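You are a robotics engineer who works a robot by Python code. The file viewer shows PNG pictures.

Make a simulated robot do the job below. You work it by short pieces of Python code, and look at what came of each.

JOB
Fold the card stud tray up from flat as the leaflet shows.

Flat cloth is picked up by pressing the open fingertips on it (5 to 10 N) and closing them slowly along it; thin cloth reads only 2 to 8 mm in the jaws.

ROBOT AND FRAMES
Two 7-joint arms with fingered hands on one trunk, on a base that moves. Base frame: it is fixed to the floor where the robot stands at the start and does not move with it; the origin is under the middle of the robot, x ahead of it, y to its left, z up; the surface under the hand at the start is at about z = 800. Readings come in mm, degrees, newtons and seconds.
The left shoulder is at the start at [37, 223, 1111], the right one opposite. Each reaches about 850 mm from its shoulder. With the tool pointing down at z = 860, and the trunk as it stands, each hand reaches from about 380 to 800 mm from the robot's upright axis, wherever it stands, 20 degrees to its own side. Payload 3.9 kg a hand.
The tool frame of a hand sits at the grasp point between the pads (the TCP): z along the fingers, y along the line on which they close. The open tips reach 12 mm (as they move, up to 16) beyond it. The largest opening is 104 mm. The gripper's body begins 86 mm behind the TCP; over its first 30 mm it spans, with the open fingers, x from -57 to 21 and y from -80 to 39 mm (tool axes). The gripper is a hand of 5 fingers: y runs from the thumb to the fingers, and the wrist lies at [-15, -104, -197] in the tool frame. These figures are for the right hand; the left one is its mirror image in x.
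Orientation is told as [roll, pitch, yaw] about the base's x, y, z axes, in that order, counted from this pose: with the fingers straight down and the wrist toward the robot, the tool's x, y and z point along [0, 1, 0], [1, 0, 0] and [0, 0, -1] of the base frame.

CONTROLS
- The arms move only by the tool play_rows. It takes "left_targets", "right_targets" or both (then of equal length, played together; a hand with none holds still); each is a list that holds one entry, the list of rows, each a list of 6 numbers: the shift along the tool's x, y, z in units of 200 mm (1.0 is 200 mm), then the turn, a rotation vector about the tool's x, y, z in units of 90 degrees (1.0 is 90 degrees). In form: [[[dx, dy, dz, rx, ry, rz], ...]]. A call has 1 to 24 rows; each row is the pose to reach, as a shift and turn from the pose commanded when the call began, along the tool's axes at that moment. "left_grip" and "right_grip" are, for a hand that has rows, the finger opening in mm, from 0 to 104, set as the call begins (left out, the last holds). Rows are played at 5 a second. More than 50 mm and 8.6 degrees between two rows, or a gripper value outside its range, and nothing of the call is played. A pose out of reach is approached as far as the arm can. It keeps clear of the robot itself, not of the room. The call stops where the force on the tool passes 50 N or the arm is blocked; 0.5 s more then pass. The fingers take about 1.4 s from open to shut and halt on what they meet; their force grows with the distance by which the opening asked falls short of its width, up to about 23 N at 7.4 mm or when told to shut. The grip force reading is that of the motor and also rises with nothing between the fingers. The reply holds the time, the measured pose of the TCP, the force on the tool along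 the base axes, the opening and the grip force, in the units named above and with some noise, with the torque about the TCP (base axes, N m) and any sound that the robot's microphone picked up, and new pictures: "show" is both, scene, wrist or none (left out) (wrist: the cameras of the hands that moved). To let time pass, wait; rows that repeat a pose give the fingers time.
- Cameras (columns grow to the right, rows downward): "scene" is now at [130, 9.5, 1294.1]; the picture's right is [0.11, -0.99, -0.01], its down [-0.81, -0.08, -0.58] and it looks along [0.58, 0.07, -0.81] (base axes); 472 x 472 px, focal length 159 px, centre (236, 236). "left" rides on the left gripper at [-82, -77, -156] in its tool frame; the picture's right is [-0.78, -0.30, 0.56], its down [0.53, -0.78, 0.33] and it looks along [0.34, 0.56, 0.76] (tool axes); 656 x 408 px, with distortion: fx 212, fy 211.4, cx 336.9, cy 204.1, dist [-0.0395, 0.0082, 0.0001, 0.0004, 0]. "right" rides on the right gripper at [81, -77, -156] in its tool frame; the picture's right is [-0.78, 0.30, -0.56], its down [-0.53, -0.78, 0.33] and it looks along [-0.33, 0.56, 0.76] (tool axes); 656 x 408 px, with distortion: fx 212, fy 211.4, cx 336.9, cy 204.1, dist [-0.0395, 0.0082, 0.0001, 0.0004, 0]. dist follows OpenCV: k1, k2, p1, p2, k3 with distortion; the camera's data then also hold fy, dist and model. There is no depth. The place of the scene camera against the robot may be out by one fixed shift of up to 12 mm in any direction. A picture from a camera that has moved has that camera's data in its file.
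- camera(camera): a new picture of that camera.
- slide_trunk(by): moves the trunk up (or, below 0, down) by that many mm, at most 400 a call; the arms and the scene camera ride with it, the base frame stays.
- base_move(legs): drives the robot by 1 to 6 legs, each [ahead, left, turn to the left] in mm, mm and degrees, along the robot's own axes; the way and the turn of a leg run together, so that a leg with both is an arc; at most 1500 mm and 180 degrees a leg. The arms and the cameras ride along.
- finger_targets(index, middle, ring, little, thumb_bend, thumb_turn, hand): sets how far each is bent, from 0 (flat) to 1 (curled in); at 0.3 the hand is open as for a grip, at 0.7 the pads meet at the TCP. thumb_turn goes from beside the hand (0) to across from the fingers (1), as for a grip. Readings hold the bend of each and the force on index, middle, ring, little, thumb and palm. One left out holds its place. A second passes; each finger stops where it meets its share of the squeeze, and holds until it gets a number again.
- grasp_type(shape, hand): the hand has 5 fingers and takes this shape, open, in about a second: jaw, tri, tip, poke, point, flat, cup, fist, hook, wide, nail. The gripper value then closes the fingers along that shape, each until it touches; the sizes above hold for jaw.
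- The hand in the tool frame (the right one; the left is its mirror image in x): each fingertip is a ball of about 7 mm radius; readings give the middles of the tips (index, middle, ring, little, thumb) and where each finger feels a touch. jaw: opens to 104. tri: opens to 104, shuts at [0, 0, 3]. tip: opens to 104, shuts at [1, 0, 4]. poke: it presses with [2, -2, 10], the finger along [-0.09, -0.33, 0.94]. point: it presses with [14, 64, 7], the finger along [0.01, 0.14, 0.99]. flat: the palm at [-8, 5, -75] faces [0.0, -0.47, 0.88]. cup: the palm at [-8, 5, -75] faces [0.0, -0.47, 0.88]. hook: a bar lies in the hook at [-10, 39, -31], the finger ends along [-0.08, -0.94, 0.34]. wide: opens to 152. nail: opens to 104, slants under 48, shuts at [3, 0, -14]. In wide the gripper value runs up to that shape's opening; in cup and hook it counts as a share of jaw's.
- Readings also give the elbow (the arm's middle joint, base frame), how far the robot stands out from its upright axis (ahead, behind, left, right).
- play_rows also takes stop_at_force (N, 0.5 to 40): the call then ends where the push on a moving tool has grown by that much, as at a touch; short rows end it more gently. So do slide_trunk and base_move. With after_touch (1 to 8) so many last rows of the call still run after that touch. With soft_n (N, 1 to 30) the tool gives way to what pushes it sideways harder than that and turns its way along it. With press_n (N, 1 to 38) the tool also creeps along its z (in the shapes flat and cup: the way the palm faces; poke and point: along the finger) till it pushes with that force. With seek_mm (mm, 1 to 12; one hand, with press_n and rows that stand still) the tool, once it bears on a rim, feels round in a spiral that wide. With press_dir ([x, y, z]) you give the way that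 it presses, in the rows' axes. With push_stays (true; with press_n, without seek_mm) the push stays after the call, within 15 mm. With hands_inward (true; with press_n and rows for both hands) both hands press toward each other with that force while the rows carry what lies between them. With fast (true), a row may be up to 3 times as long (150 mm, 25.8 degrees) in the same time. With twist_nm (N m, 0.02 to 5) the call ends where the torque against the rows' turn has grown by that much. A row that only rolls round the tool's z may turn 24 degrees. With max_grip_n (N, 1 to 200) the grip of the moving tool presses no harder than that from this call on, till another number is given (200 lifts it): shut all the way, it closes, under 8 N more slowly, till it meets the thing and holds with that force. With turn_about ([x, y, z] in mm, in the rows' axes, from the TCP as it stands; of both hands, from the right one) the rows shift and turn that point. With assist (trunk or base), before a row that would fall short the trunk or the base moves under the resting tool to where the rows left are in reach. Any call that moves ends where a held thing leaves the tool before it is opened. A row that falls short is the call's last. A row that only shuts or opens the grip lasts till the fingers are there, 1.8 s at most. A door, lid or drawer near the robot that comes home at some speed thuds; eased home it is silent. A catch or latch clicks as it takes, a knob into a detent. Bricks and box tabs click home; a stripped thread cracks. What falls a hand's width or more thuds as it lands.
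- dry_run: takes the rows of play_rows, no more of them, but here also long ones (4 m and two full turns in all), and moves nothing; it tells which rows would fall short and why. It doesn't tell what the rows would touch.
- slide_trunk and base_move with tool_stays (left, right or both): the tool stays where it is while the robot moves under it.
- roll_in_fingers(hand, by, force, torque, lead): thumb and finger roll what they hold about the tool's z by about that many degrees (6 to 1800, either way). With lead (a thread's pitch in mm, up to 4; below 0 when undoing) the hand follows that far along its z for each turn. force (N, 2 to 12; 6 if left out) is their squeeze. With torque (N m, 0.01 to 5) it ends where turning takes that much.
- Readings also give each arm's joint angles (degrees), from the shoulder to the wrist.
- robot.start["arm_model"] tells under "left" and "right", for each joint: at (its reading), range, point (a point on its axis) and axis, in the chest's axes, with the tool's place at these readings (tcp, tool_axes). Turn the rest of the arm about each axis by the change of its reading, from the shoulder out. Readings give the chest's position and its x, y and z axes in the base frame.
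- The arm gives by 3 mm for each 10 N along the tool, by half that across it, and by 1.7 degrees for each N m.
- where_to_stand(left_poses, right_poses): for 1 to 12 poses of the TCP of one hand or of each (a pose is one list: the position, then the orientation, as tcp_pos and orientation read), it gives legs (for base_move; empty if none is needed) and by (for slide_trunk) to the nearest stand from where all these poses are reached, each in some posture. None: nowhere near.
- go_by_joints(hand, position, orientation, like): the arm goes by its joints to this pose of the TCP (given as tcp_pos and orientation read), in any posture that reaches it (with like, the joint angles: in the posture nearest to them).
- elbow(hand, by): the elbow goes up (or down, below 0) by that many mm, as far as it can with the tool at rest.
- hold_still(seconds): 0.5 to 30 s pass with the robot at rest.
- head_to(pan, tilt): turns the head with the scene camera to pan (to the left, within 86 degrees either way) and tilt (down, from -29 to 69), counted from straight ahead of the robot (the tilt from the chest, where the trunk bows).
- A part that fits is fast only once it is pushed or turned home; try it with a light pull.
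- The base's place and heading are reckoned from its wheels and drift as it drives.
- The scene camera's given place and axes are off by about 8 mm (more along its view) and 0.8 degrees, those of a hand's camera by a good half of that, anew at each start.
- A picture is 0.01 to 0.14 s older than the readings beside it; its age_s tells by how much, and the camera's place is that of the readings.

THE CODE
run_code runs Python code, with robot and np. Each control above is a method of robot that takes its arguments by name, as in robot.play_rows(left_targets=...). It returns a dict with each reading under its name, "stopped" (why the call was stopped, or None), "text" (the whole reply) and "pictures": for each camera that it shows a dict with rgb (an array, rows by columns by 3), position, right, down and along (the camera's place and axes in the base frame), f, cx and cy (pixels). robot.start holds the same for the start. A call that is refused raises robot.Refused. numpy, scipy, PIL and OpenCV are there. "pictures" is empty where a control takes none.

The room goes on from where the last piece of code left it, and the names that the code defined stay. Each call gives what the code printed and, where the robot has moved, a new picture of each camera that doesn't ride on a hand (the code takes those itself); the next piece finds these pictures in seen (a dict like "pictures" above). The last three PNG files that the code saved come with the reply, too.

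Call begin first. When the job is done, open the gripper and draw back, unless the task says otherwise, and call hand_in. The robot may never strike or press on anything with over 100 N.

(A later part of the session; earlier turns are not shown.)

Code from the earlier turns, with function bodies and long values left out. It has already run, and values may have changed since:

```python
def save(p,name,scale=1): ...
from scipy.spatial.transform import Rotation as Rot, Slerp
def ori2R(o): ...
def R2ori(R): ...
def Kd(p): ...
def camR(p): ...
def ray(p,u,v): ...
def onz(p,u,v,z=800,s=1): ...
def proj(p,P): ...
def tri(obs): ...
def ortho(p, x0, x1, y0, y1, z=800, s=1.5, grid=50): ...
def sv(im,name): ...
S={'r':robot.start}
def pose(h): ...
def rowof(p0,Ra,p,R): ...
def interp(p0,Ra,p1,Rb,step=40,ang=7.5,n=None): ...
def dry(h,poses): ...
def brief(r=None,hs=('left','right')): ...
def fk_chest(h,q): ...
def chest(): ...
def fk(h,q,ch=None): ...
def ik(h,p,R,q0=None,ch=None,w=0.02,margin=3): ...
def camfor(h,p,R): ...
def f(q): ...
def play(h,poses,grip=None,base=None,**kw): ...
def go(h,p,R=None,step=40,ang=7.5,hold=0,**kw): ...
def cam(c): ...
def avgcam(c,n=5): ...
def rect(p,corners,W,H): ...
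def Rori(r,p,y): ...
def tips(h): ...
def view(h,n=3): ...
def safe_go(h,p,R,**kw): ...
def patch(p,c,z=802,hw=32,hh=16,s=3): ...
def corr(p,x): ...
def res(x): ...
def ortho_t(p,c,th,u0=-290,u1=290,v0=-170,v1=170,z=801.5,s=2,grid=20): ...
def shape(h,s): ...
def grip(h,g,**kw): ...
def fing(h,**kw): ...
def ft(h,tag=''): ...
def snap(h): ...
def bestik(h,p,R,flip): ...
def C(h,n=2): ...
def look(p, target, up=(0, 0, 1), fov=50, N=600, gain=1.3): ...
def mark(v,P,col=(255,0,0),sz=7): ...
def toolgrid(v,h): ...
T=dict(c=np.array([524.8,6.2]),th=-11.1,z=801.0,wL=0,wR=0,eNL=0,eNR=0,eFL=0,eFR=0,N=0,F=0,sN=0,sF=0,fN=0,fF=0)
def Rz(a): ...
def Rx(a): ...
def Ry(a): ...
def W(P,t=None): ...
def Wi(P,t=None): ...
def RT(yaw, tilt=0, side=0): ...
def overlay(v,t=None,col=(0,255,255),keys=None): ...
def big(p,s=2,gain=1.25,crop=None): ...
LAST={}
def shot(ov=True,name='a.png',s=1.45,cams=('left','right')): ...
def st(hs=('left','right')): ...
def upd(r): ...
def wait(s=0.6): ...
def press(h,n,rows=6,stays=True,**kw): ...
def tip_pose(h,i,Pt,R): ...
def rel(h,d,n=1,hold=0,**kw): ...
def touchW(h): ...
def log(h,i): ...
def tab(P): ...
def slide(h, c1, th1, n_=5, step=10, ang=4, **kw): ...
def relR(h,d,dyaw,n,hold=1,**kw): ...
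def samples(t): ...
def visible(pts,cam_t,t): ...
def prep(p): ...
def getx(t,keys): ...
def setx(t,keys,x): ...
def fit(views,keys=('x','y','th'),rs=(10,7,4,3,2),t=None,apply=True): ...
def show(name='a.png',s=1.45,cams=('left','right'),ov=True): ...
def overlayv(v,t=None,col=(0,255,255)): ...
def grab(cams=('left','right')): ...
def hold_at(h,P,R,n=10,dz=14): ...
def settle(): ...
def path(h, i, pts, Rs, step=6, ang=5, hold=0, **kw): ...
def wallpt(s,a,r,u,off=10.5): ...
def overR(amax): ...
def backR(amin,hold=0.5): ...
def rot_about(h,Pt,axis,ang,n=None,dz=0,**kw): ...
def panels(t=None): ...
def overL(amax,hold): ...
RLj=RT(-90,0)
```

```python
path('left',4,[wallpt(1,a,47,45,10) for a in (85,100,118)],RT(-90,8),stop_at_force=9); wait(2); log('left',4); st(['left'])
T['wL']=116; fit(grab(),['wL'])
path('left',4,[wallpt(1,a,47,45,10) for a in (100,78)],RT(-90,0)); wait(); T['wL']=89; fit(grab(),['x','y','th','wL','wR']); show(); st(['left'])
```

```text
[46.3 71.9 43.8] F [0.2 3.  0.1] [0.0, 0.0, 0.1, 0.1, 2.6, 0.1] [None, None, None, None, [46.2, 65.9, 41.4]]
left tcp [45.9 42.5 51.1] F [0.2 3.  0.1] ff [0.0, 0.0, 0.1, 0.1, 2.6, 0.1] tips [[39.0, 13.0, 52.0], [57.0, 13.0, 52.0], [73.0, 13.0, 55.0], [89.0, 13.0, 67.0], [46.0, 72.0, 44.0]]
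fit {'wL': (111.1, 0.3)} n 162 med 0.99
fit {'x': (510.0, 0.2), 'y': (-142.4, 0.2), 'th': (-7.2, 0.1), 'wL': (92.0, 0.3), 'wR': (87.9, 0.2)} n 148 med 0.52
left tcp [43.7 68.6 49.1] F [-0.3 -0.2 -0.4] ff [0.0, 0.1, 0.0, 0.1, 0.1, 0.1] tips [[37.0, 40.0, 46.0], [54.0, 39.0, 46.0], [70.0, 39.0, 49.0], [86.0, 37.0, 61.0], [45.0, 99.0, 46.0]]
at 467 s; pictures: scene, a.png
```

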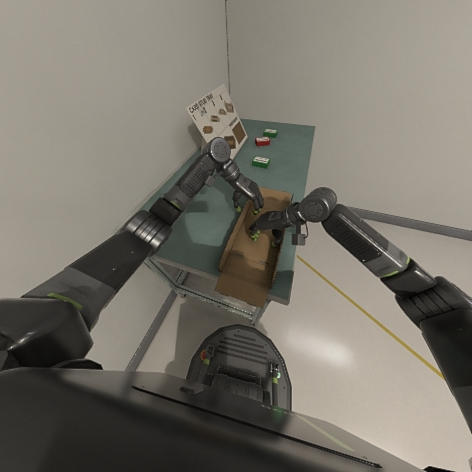

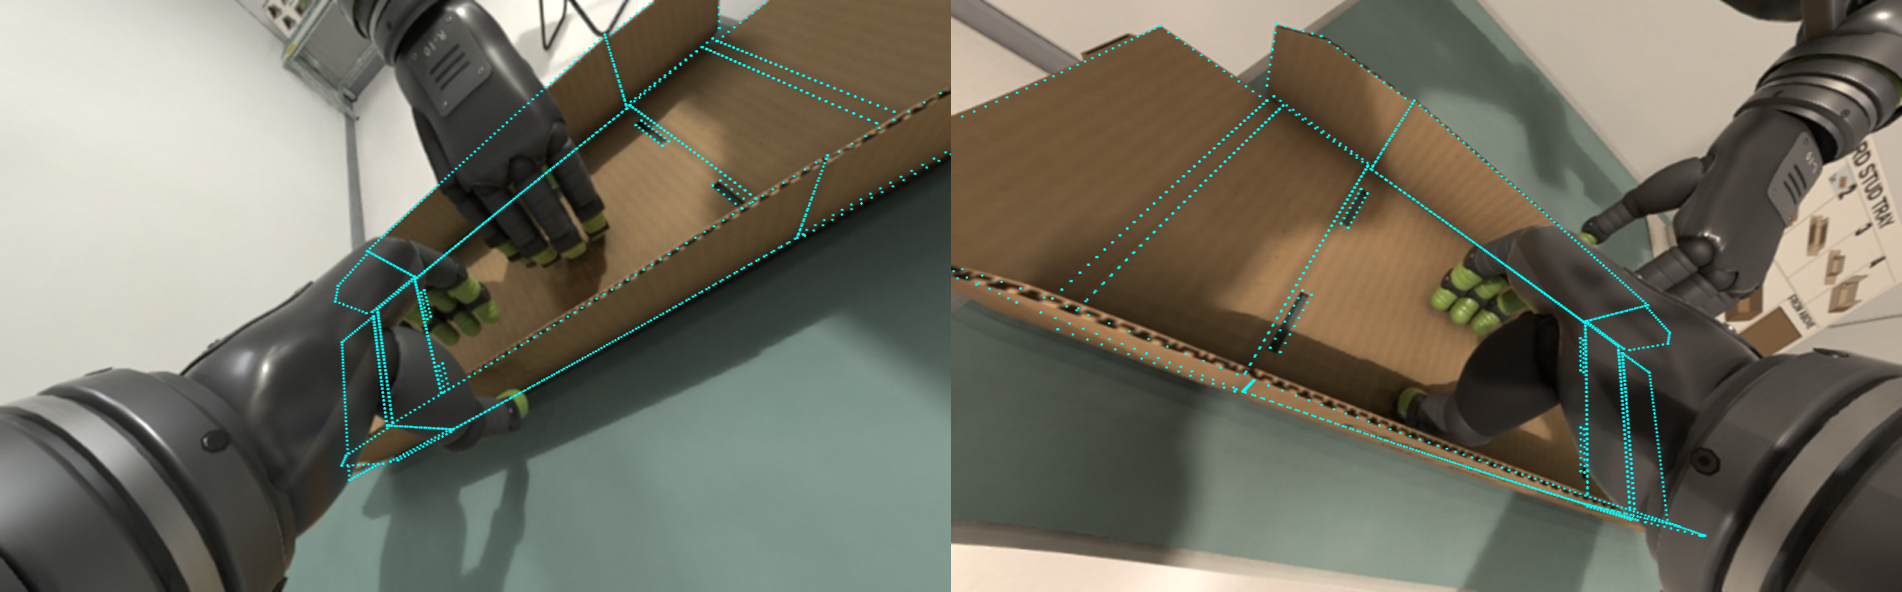

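```python
rel('right',[0,3,100],8)
safe_go('right',[480,-400,1000],ori2R((0,0,50)))
path('left',[0,0,0],[[44,82.5,48],[-12,82.5,48],[-12,82.5,38]],RLj,step=10,stop_at_force=3)
r=grip('left',0,max_grip_n=14); wait(); st(['left'])
fit(grab(),['x','y','th','wR','wL']); show()
p0,Ra=pose('left'); pl=Wi(p0); ps=[]
for k in range(1,11):
    t=dict(T); t['c']=T['c']+(np.array([505,-115])-T['c'])*k/10; t['th']=T['th']+(90-T['th'])*k/10
    ps.append((W(pl,t),Rz(t['th']-T['th'])@Ra))
print(dry('left',ps))
```

```text
t 471.7 stopped None
  right [480.5, -399.9, 999.1] [0.1, 0.0, 50.2] F [0.7, -0.9, -0.1] open 51.7 ff [0.0, 0.0, 0.0, 0.1, 0.1, 0.0] J [ 68.  56. -36. 106.  88. -86.  -9.]
left tcp [-14.1  82.4  41.7] F [-0.4  0.1  0. ] ff [5.5, 4.9, 0.2, 0.3, 10.7, 0.0] tips [[-19.0, 77.0, 39.0], [-3.0, 78.0, 38.0], [14.0, 77.0, 43.0], [28.0, 80.0, 54.0], [-15.0, 90.0, 39.0]]
fit {'x': (516.8, 0.2), 'y': (-140.6, 0.2), 'th': (-3.2, 0.1), 'wR': (91.2, 0.4), 'wL': (88.6, 0.3)} n 248 med 0.51
every row is in reach
left fingertips at the last pose, as now bent (base frame): [[430.0, -135.0, 839.0], [430.0, -119.0, 838.0], [432.0, -102.0, 843.0], [430.0, -88.0, 854.0], [417.0, -130.0, 840.0]]
at 480 s; pictures: scene, a.png
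```

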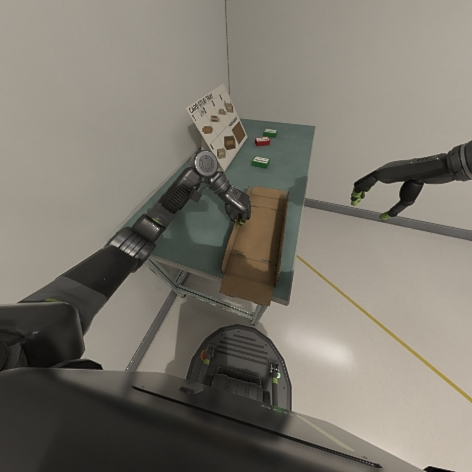

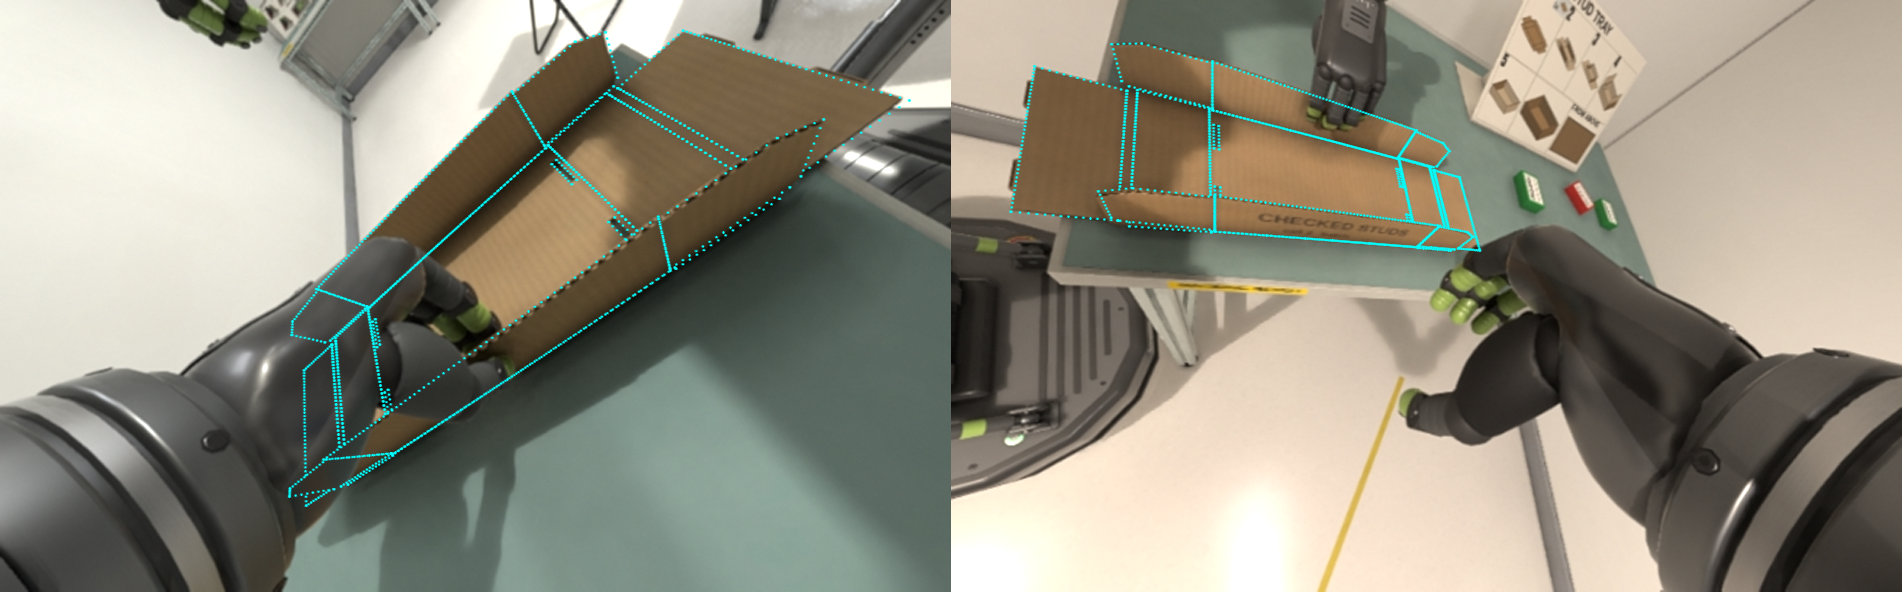

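```python
settle(); slide('left',[512,-125],42,n_=0,ang=3,stop_at_force=5); wait()
fit(grab(),['x','y','th','wR','wL'],rs=(14,10,7,4,3,2)); show('b.png')
slide('left',[505,-115],90,n_=0,ang=3,stop_at_force=5); wait()
fit(grab(),['x','y','th','wR','wL'],rs=(14,10,7,4,3,2)); show()
```

```text
t 483.2 stopped None
  left [445.5, -75.1, 843.3] [-0.2, 0.3, -52.0] F [0.0, -0.4, 0.3] open 0.1 ff [5.5, 5.0, 0.2, 0.3, 10.9, 0.0] J [ 41.  26. -34. 116.  50. -88.   0.]
fit {'x': (512.2, 0.2), 'y': (-123.8, 0.2), 'th': (42.1, 0.1), 'wR': (89.2, 0.4), 'wL': (89.6, 0.3)} n 242 med 0.49
t 487.4 stopped None
  left [427.2, -131.3, 843.0] [-0.1, 0.4, -4.2] F [0.3, -1.1, -0.5] open 0.1 ff [5.3, 5.0, 0.3, 0.3, 10.8, 0.1] J [  42.   11.  -50.  121.   10. -110.   51.]
fit {'x': (507.0, 0.3), 'y': (-114.0, 0.2), 'th': (90.3, 0.1), 'wR': (88.2, 0.4), 'wL': (88.1, 0.3)} n 229 med 0.49
at 488 s; pictures: scene, b.png, a.png
```

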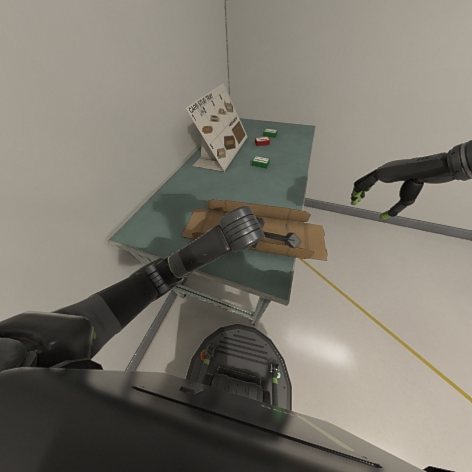

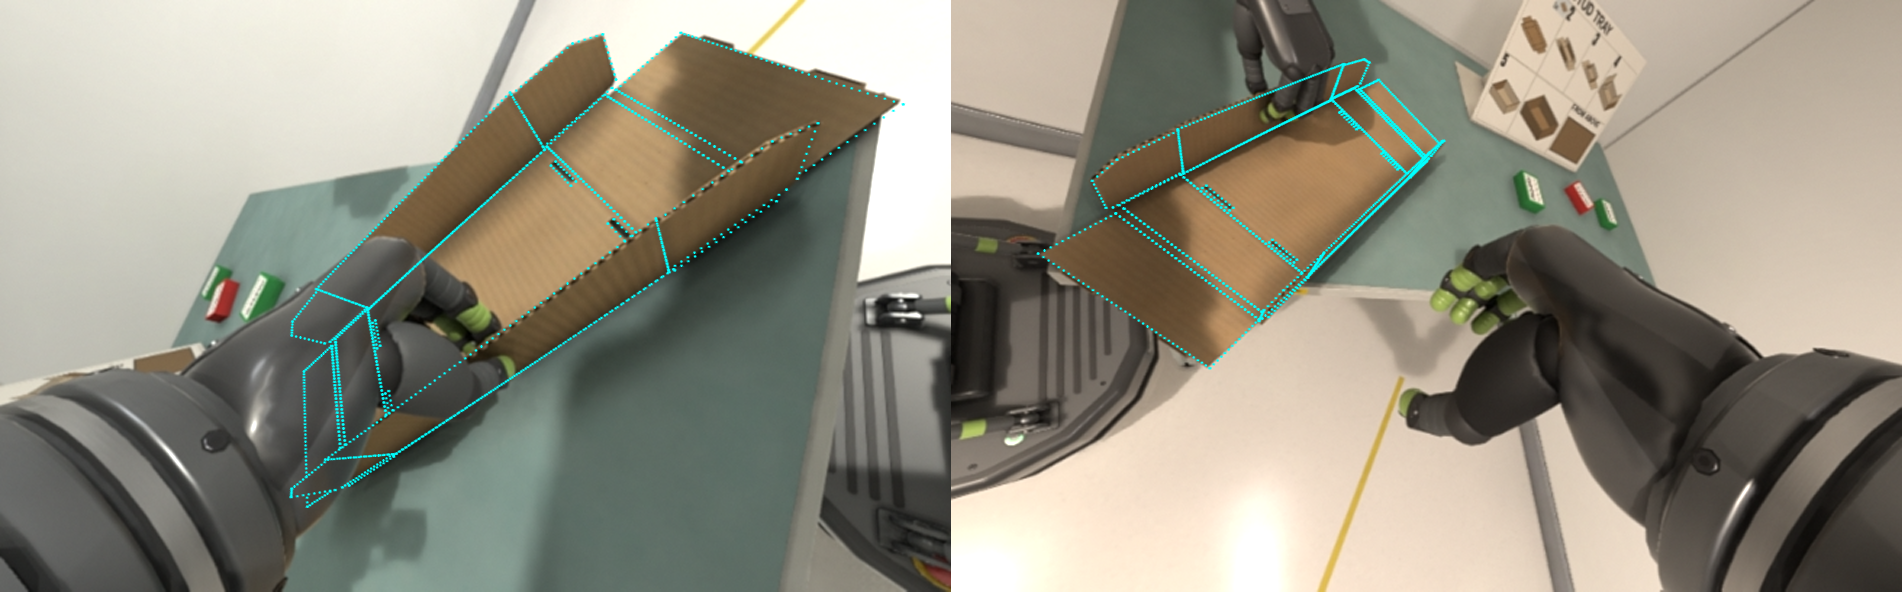

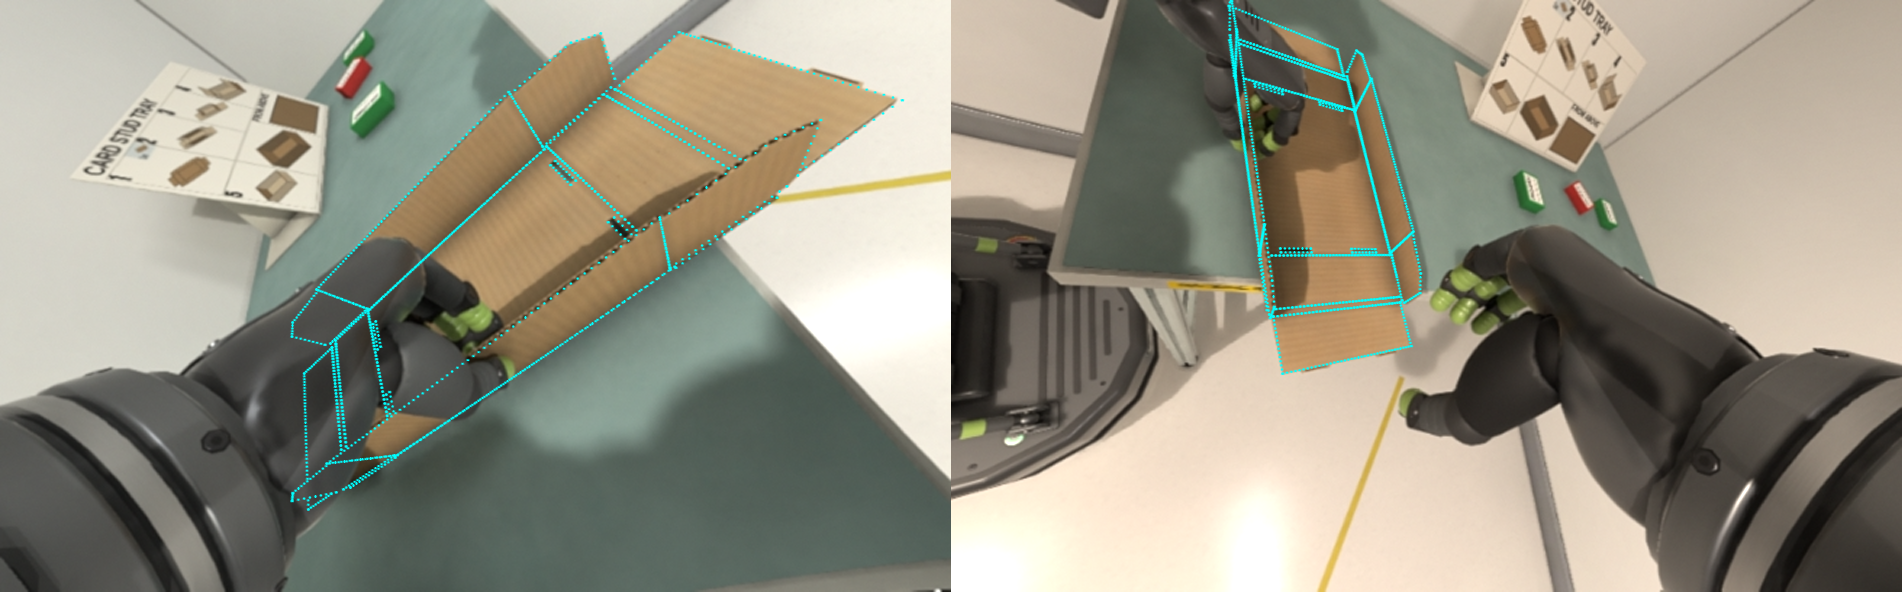

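```python
grip('left',50,max_grip_n=200); rel('left',[0,0,60],5)
def hold_in(h,u,n=12,dv=15):
    R=RT(-178 if h=='left' else -2)
    if abs(S['r'][h+'_opening']-50)>4: grip(h,50)
    path(h,[0,0,0],[[u,dv,110]],R,step=25,ang=7)
    path(h,[0,0,0],[[u,dv,24]],R,step=12,stop_at_force=3)
    settle(); go(h,W([u,dv,0]),R,step=2.5,stop_at_force=2); press(h,n)
hold_in('left',62)
shape('right','nail'); fing('right',index=1); fing('right',index=1); ft('right')
def earpt(e,s,b,r=52,w=45,off=10.5):
    b=np.radians(b); return [e*(126+r*np.cos(b)+off*np.sin(b)),s*(82-r*np.sin(b)+off*np.cos(b)),w]
RE=RT(-15,22)
path('right',4,[[-178,-108,120]],RE,step=25,ang=7)
path('right',4,[[-178,-108,45]],RE,step=10,stop_at_force=2); wait(); st()
fit(grab(),['x','y','th','wR','wL']); show()
```

```text
t 501.6 stopped stopped in row 7 (left hand): the force on the tool changed by as much as was asked; the commanded pose now lies on the row's line, as far along as the tool got
  left [491.7, -52.5, 814.5] [0.0, -0.1, -87.7] F [0.0, -0.3, 0.6] open 49.2 ff [0.1, 0.3, 0.1, 0.0, 0.1, 0.0] J [ 56.  32. -48.  90.  82. -80. -46.]
t 503.4 stopped None
  left [493.0, -52.6, 815.7] [0.2, -0.3, -87.7] F [-1.8, 2.2, 11.6] open 49.7 ff [6.9, 1.8, 0.0, 0.1, 2.8, 0.0] J [ 56.  31. -47.  90.  82. -80. -46.]
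 [0.72, 0.93, 0.95, 0.94, 0.34, 0.98] 45.6 [[5.9, 0.8, 1.7], [-9.3, -4.5, -46.8], [-24.8, -7.2, -54.9], [-37.1, -7.6, -58.4], [-0.2, -60.6, 1.4]]
left tcp [60.7 12.9 14.7] F [-0.8  0.1 10.6] ff [0.7, 3.7, 0.1, 0.1, 6.7, 0.1] tips [[28.0, 17.0, 11.0], [29.0, 0.0, 11.0], [29.0, -17.0, 15.0], [28.0, -30.0, 27.0], [93.0, 14.0, 11.0]]
right tcp [-124.4 -122.6   69.1] F [0.4 0.2 0.2] ff [0.0, 0.1, 0.0, 0.0, 0.0, 0.0] tips [[-148.0, -109.0, 120.0], [-148.0, -126.0, 111.0], [-157.0, -139.0, 117.0], [-162.0, -151.0, 120.0], [-178.0, -108.0, 45.0]]
fit {'x': (507.3, 0.1), 'y': (-116.1, 0.3), 'th': (89.8, 0.1), 'wR': (91.5, 0.4), 'wL': (87.7, 0.2)} n 213 med 0.62
at 516 s; pictures: scene, a.png
```

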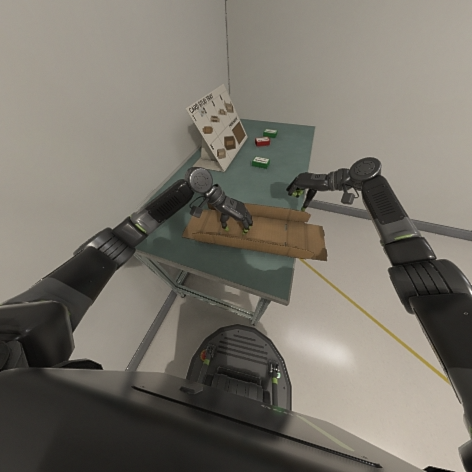

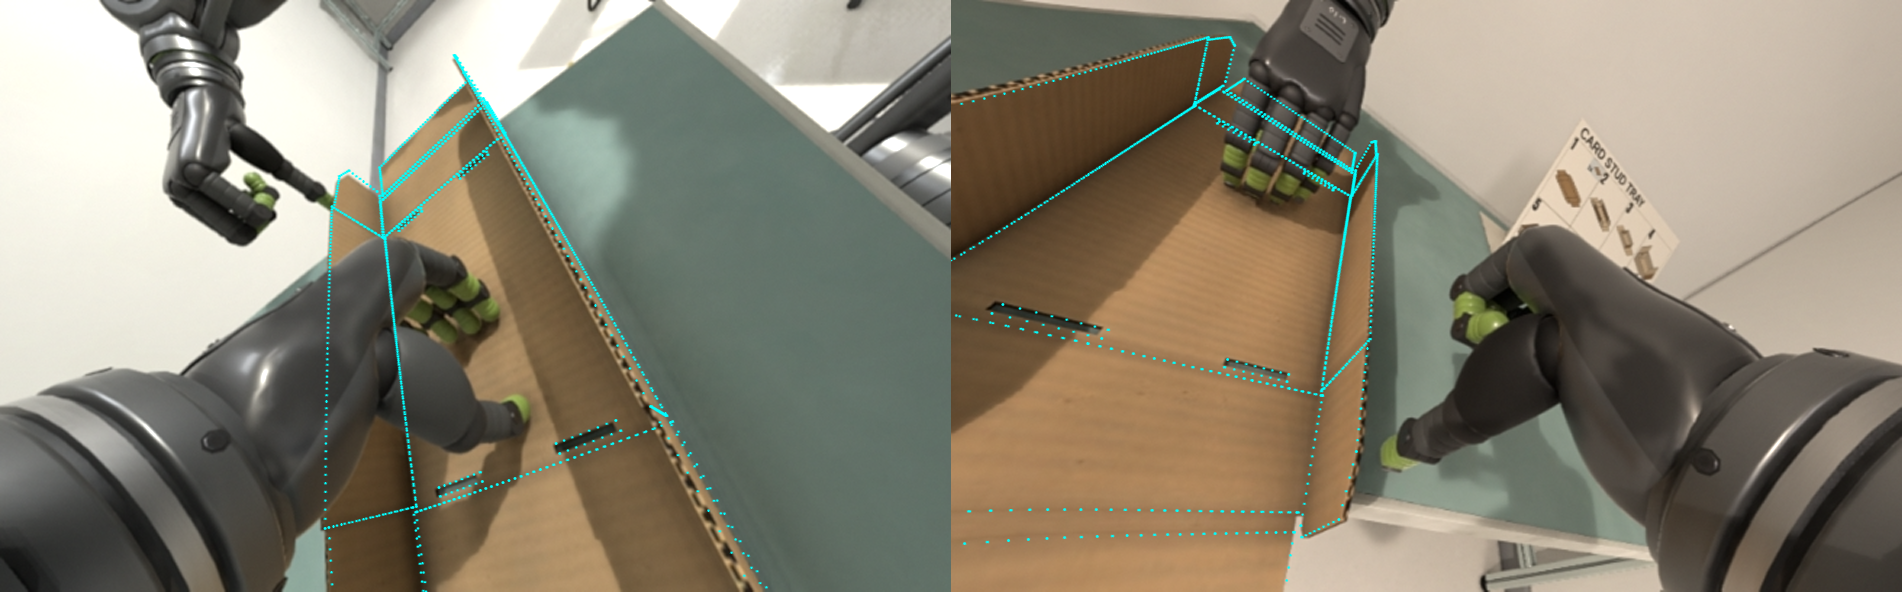

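```python
def fold_ear(h,e,s,R,bmax=121,b0=0,stages=(45,90),hold=1.5):
    key='e'+('F' if e>0 else 'N')+('L' if s>0 else 'R'); b=b0
    for b1 in list(stages)+[bmax]:
        rr=path(h,4,[earpt(e,s,x) for x in np.linspace(b,b1,int(np.ceil((b1-b)/12))+1)],R,stop_at_force=6); wait(0.5); print(key,b1,end=' '); log(h,4); b=b1
        if rr['stopped'] and 'left the tool' not in rr['stopped']: return
    wait(hold); T[key]=bmax; fit(grab(),[key,'w'+key[2]]); show('b.png')
    path(h,4,[earpt(e,s,x) for x in (105,90,72)],R); wait(); T[key]=90; fit(grab(),['x','y','th',key,'wL','wR'],rs=(14,10,7,4,3,2)); show()
fold_ear('right',-1,-1,RE)
```

```text
eNR 45 [-177.1  -57.1   45.1] F [-1.7 -3.8  1. ] [0.0, 0.0, 0.0, 0.0, 3.6, 0.1] [None, None, None, None, [-176.0, -52.6, 40.3]]
STOP stopped in row 9 (right hand): the force on the tool changed by as much as was asked; the 
eNR 90 [-155.4  -42.3   50.6] F [-3.1 -4.5  2.3] [0.1, 0.0, 0.0, 0.1, 5.7, 0.0] [None, None, None, None, [-158.5, -39.1, 44.0]]
at 522 s; pictures: scene
```

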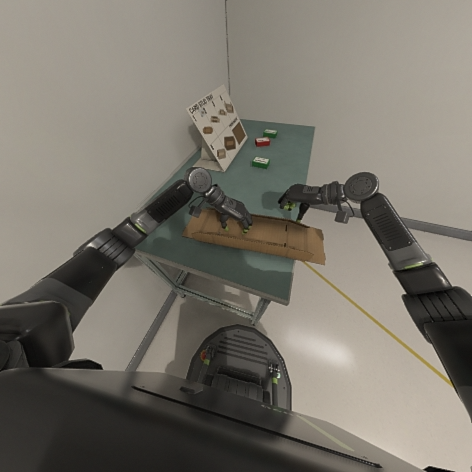

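```python
T['eNR']=35; T['wR']=105; T['th']=87; grab(); fit([LAST['left'],LAST['right']],['x','y','th','eNR','wL','wR'],rs=(20,14,10,7,4,3,2)); show(); st()
```

```text
fit {'x': (504.8, 0.2), 'y': (-114.8, 0.3), 'th': (87.9, 0.0), 'eNR': (10.5, 0.4), 'wL': (86.7, 0.2), 'wR': (125.6, 0.3)} n 192 med 0.86
left tcp [62.3 14.3 14.8] F [ 1.3  2.8 11.6] ff [5.2, 6.2, 0.0, 0.1, 0.0, 0.0] tips [[31.0, 18.0, 12.0], [31.0, 1.0, 12.0], [32.0, -17.0, 16.0], [31.0, -30.0, 28.0], [95.0, 16.0, 11.0]]
right tcp [-94.9 -53.5  72. ] F [-3.  -4.6  2.3] ff [0.1, 0.0, 0.0, 0.1, 5.7, 0.0] tips [[-118.0, -41.0, 123.0], [-117.0, -57.0, 114.0], [-126.0, -71.0, 121.0], [-130.0, -83.0, 124.0], [-155.0, -50.0, 51.0]]
at 522 s; pictures: a.png
```

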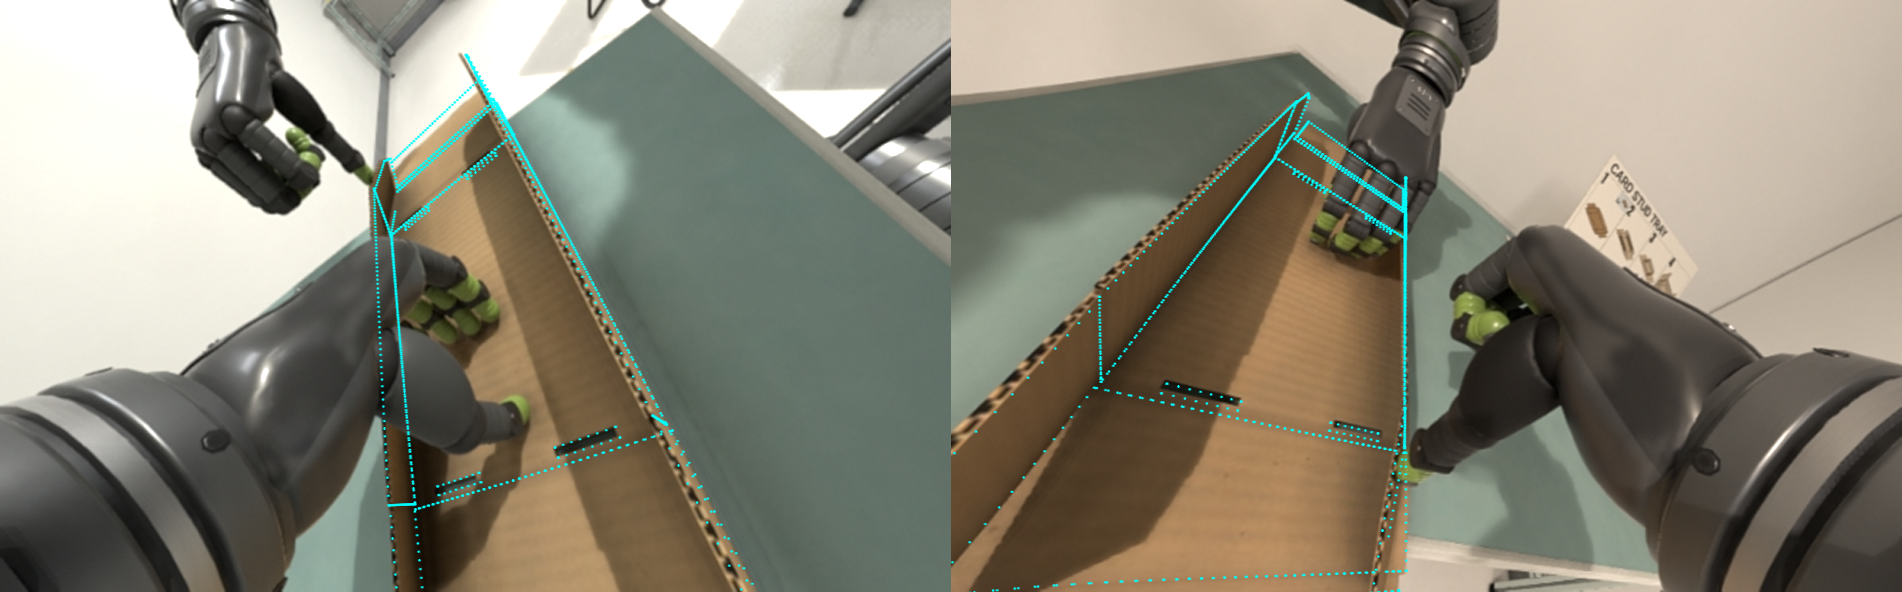

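```python
path('right',4,[[-170,-70,48],[-178,-108,48]],RE); wait()
T['wR']=103; T['eNR']=3; fit(grab(),['x','y','th','eNR','wL','wR'],rs=(14,10,7,4,3,2)); show()
path('right',4,[[-178,-108,120]],RE,step=15)
```

```text
fit {'x': (503.7, 0.1), 'y': (-115.0, 0.2), 'th': (88.1, 0.1), 'eNR': (0.8, 0.3), 'wL': (87.3, 0.2), 'wR': (100.5, 0.3)} n 214 med 0.51
at 527 s; pictures: scene, a.png
```

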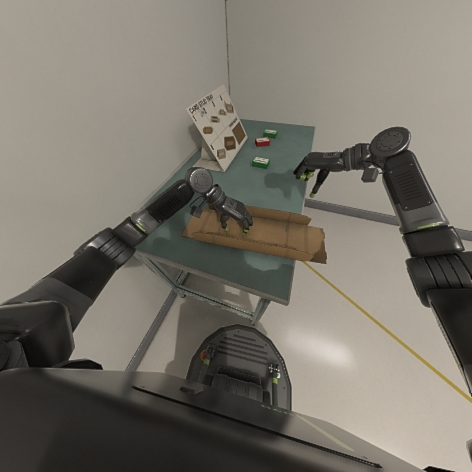

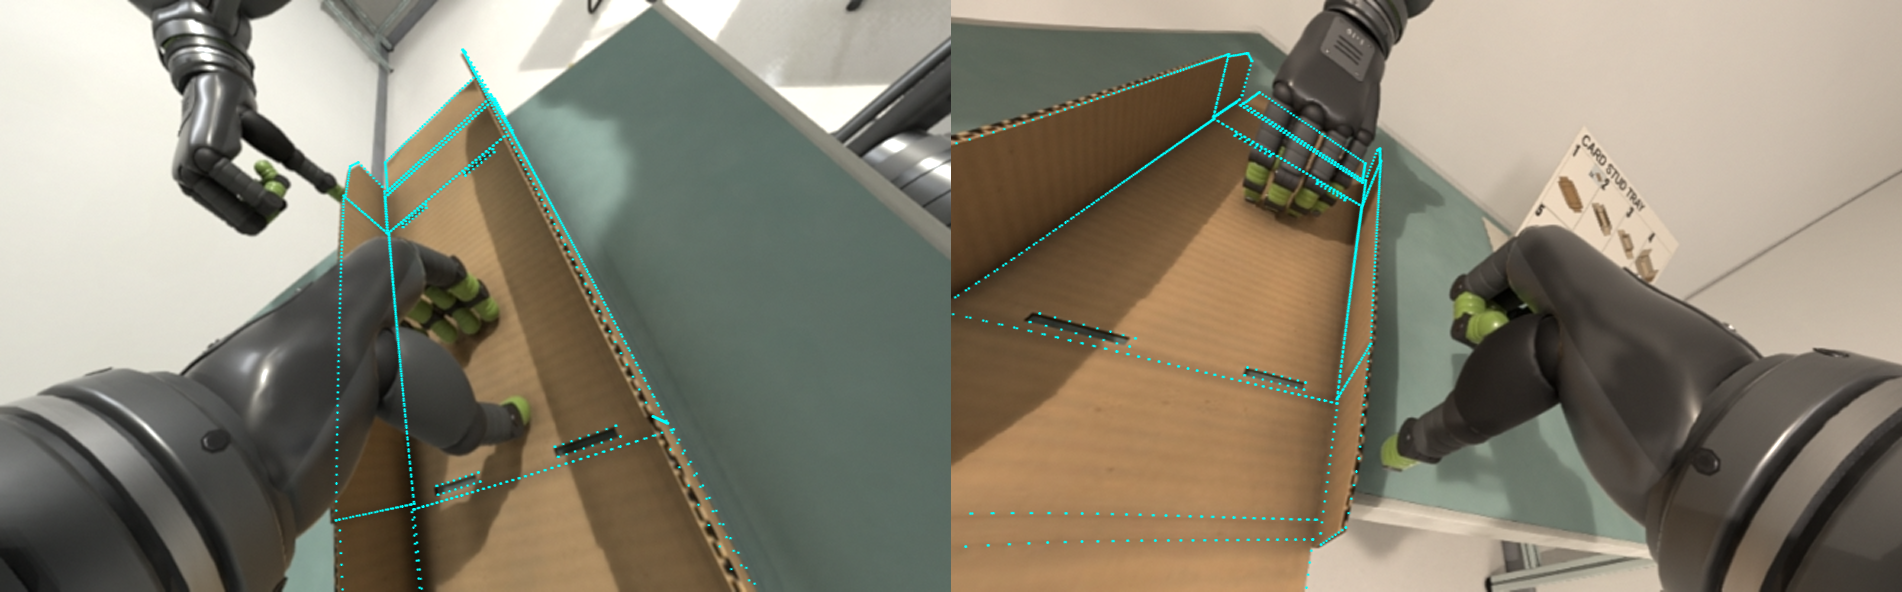

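```python
path('right',4,[[-110,-48,115],[-110,-48,48]],RE,step=12,stop_at_force=3)
path('right',4,[wallpt(-1,a,46,-110,-9) for a in (100,85,66)],RE,stop_at_force=6); wait(1.5); log('right',4)
T['wR']=68; fit(grab(),['wR'])
path('right',4,[[-110,-60,50],[-110,-60,120]],RE,step=10); wait(); T['wR']=85; fit(grab(),['x','y','th','eNR','wL','wR']); show()
shape('right','jaw'); fing('right',index=0.12,middle=0.15,ring=0.15,little=0.12); ft('right')
p,R=pose('right'); v=look(C('left'),p+R@[0,-20,-40],fov=60,gain=1.4); mark(v,tips('right')); 
for x in (0,10,20):
    mark(v,p+np.array([[x,-54,-16],[x,-41,-58]])@R.T,(0,0,255),5)
v2=big(C('right'),2,crop=(250,130,550,400)); mark(v2,tips('right'))
for x in (0,10,20):
    mark(v2,p+np.array([[x,-54,-16],[x,-41,-58]])@R.T,(0,0,255),5)
sv(np.hstack([v['rgb'][:540],v2['rgb']]),'b.png')
```

```text
[-110.3  -89.9   46.7] F [0.1 2.3 0.4] [0.0, 0.0, 0.1, 0.0, 2.1, 0.1] [None, None, None, None, [-109.5, -96.5, 44.8]]
fit {'wR': (70.8, 0.5)} n 188 med 1.0
fit {'x': (505.6, 0.2), 'y': (-114.7, 0.3), 'th': (88.4, 0.1), 'eNR': (-0.6, 0.7), 'wL': (87.2, 0.2), 'wR': (89.1, 0.4)} n 202 med 0.51
 [0.21, 0.15, 0.15, 0.12, 0.34, 0.98] 115.0 [[7.6, 70.0, -1.9], [-10.9, 84.1, -2.5], [-29.9, 80.0, -9.7], [-48.8, 68.6, -28.4], [0.5, -59.3, 0.9]]
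at 545 s; pictures: scene, a.png, b.png
```

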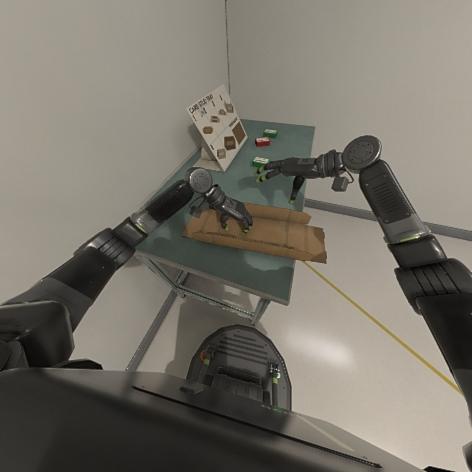

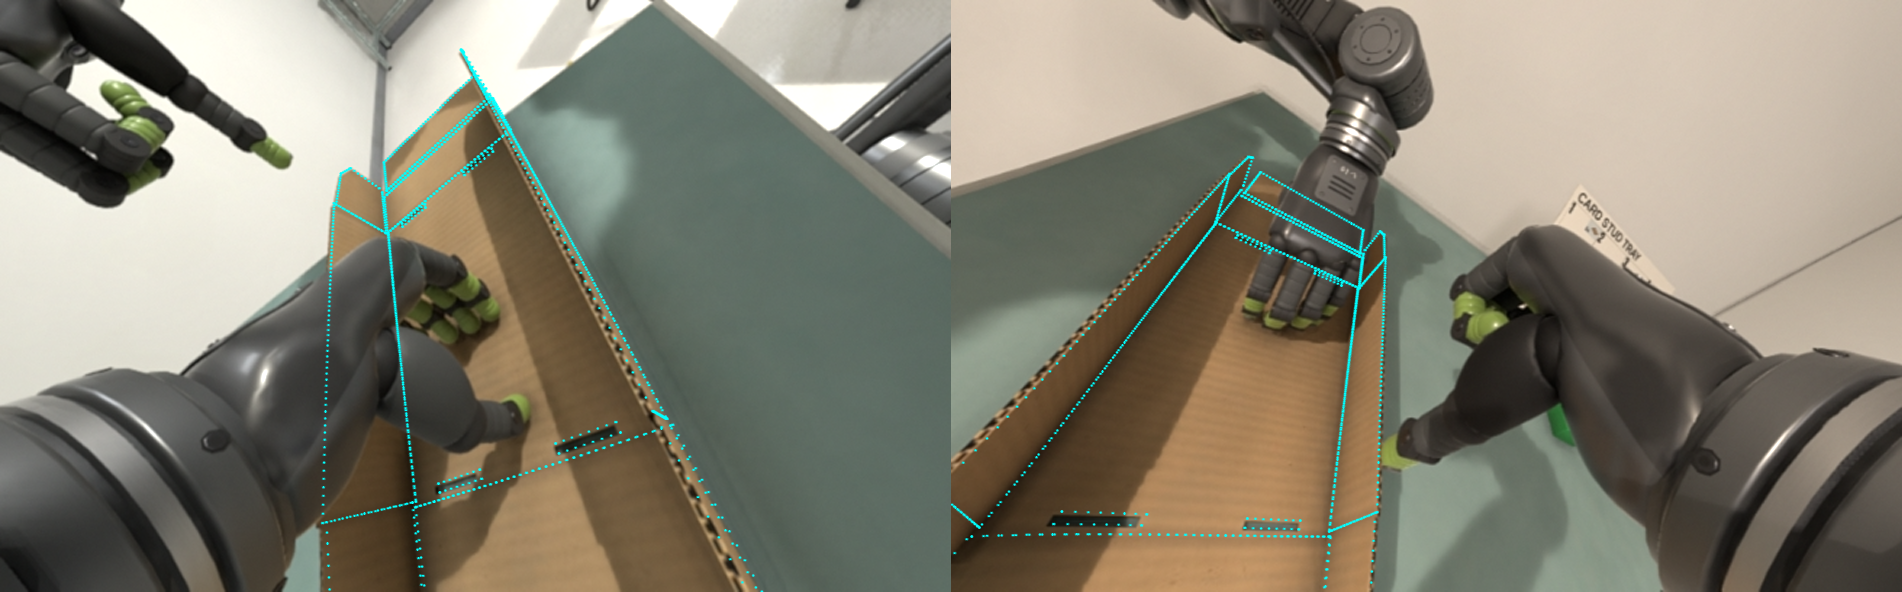

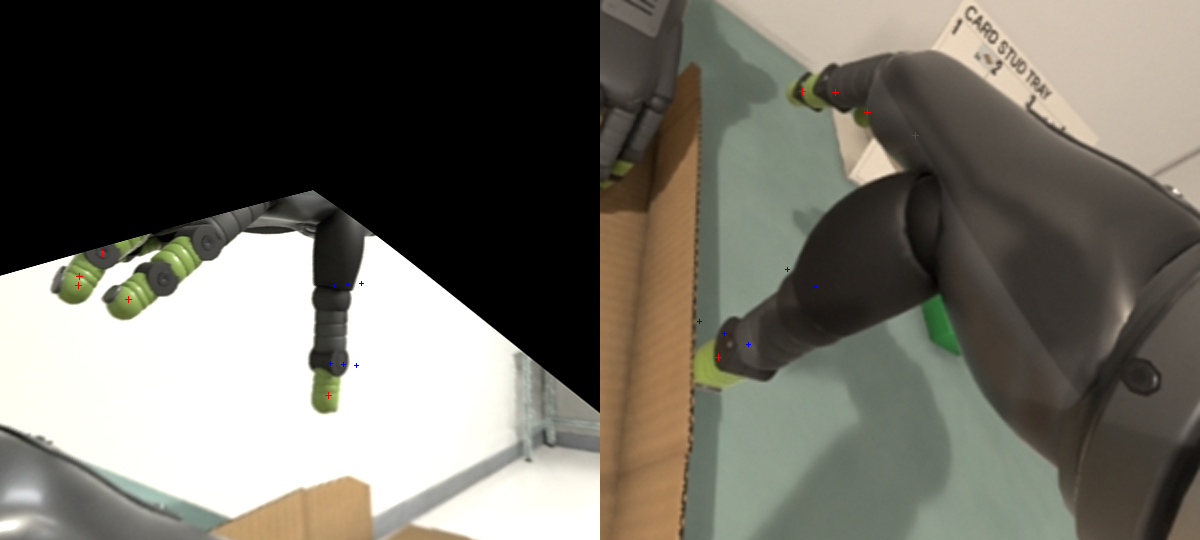

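```python
def fold_ear(h,e,s,R0_,R1_,bmax=121,b0=-6,stages=(20,45,90),hold=1.5,r=66,w=15,ret=True):
    key='e'+('F' if e>0 else 'N')+('L' if s>0 else 'R'); b=b0
    def Rb(x): return Ra_slerp(R0_,R1_,np.clip((x-30)/60,0,1))
    for b1 in list(stages)+[bmax]:
        bs=np.linspace(b,b1,int(np.ceil((b1-b)/12))+1)
        rr=path(h,4,[earpt(e,s,x,r,w,9.5) for x in bs],[Rb(x) for x in bs],stop_at_force=4); wait(0.5); print(key,b1,end=' '); log(h,4); b=b1
        T[key]=b1; fit(grab(),[key,'w'+key[2]],rs=(10,7,4,2))
        if (rr['stopped'] and 'left the tool' not in rr['stopped']) or T['w'+key[2]]>101: show(); return False
    wait(hold); show('b.png')
    path(h,4,[earpt(e,s,x,r,w,9.5) for x in (108,96,84,72)],R1_); wait(); T[key]=90; fit(grab(),['x','y','th',key,'wL','wR'],rs=(14,10,7,4,3,2)); show(); return True
def Ra_slerp(A,B,f): return A@Rot.from_rotvec(Rot.from_matrix(A.T@B).as_rotvec()*f).as_matrix()
RA=RT(-30,32,18); RB=RT(-35,32,5)
path('right',4,[[-190,-108,110]],RA,step=20)
path('right',4,[[-190,-108,15]],RA,step=10,stop_at_force=2); wait(); st(['right'])
fold_ear('right',-1,-1,RA,RB)
```

```text
right tcp [-147.6 -134.1   46.4] F [-0.1  0.1  0.2] ff [0.0, 0.0, 0.0, 0.1, 0.0, 0.0] tips [[-90.0, -160.0, 102.0], [-91.0, -180.0, 90.0], [-105.0, -195.0, 89.0], [-130.0, -207.0, 93.0], [-190.0, -108.0, 14.0]]
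eNR 20 [-192.5  -68.1   17.1] F [-0.1 -0.5  0.2] [0.0, 0.0, 0.0, 0.0, 0.7, 0.1] [None, None, None, None, [-190.5, -61.0, 17.1]]
fit {'eNR': (19.6, 0.3), 'wR': (90.4, 0.4)} n 212 med 0.5
eNR 45 [-181.4  -43.    14.3] F [-0.9 -0.2 -0.1] [0.1, 0.1, 0.1, 0.0, 0.7, 0.1] [None, None, None, None, [-176.8, -38.4, 13.2]]
fit {'eNR': (42.2, 0.3), 'wR': (92.4, 0.4)} n 236 med 0.5
eNR 90 [-135.1  -16.3   15.9] F [-0.5 -0.5 -0.3] [0.1, 0.0, 0.0, 0.0, 0.5, 0.1] [None, None, None, None, [-128.2, -15.9, 14.9]]
fit {'eNR': (91.7, 0.2), 'wR': (91.7, 0.4)} n 202 med 0.5
eNR 121 [-99.7 -19.4  13.5] F [-0.5  0.3  0.3] [0.0, 0.0, 0.1, 0.0, 0.7, 0.0] [None, None, None, None, [-92.7, -22.8, 12.4]]
fit {'eNR': (122.6, 0.4), 'wR': (92.7, 0.5)} n 181 med 0.5
fit {'x': (505.1, 0.1), 'y': (-114.5, 0.2), 'th': (88.2, 0.0), 'eNR': (98.7, 0.4), 'wL': (87.2, 0.1), 'wR': (92.2, 0.4)} n 220 med 0.58
at 569 s; pictures: scene, b.png, a.png
```

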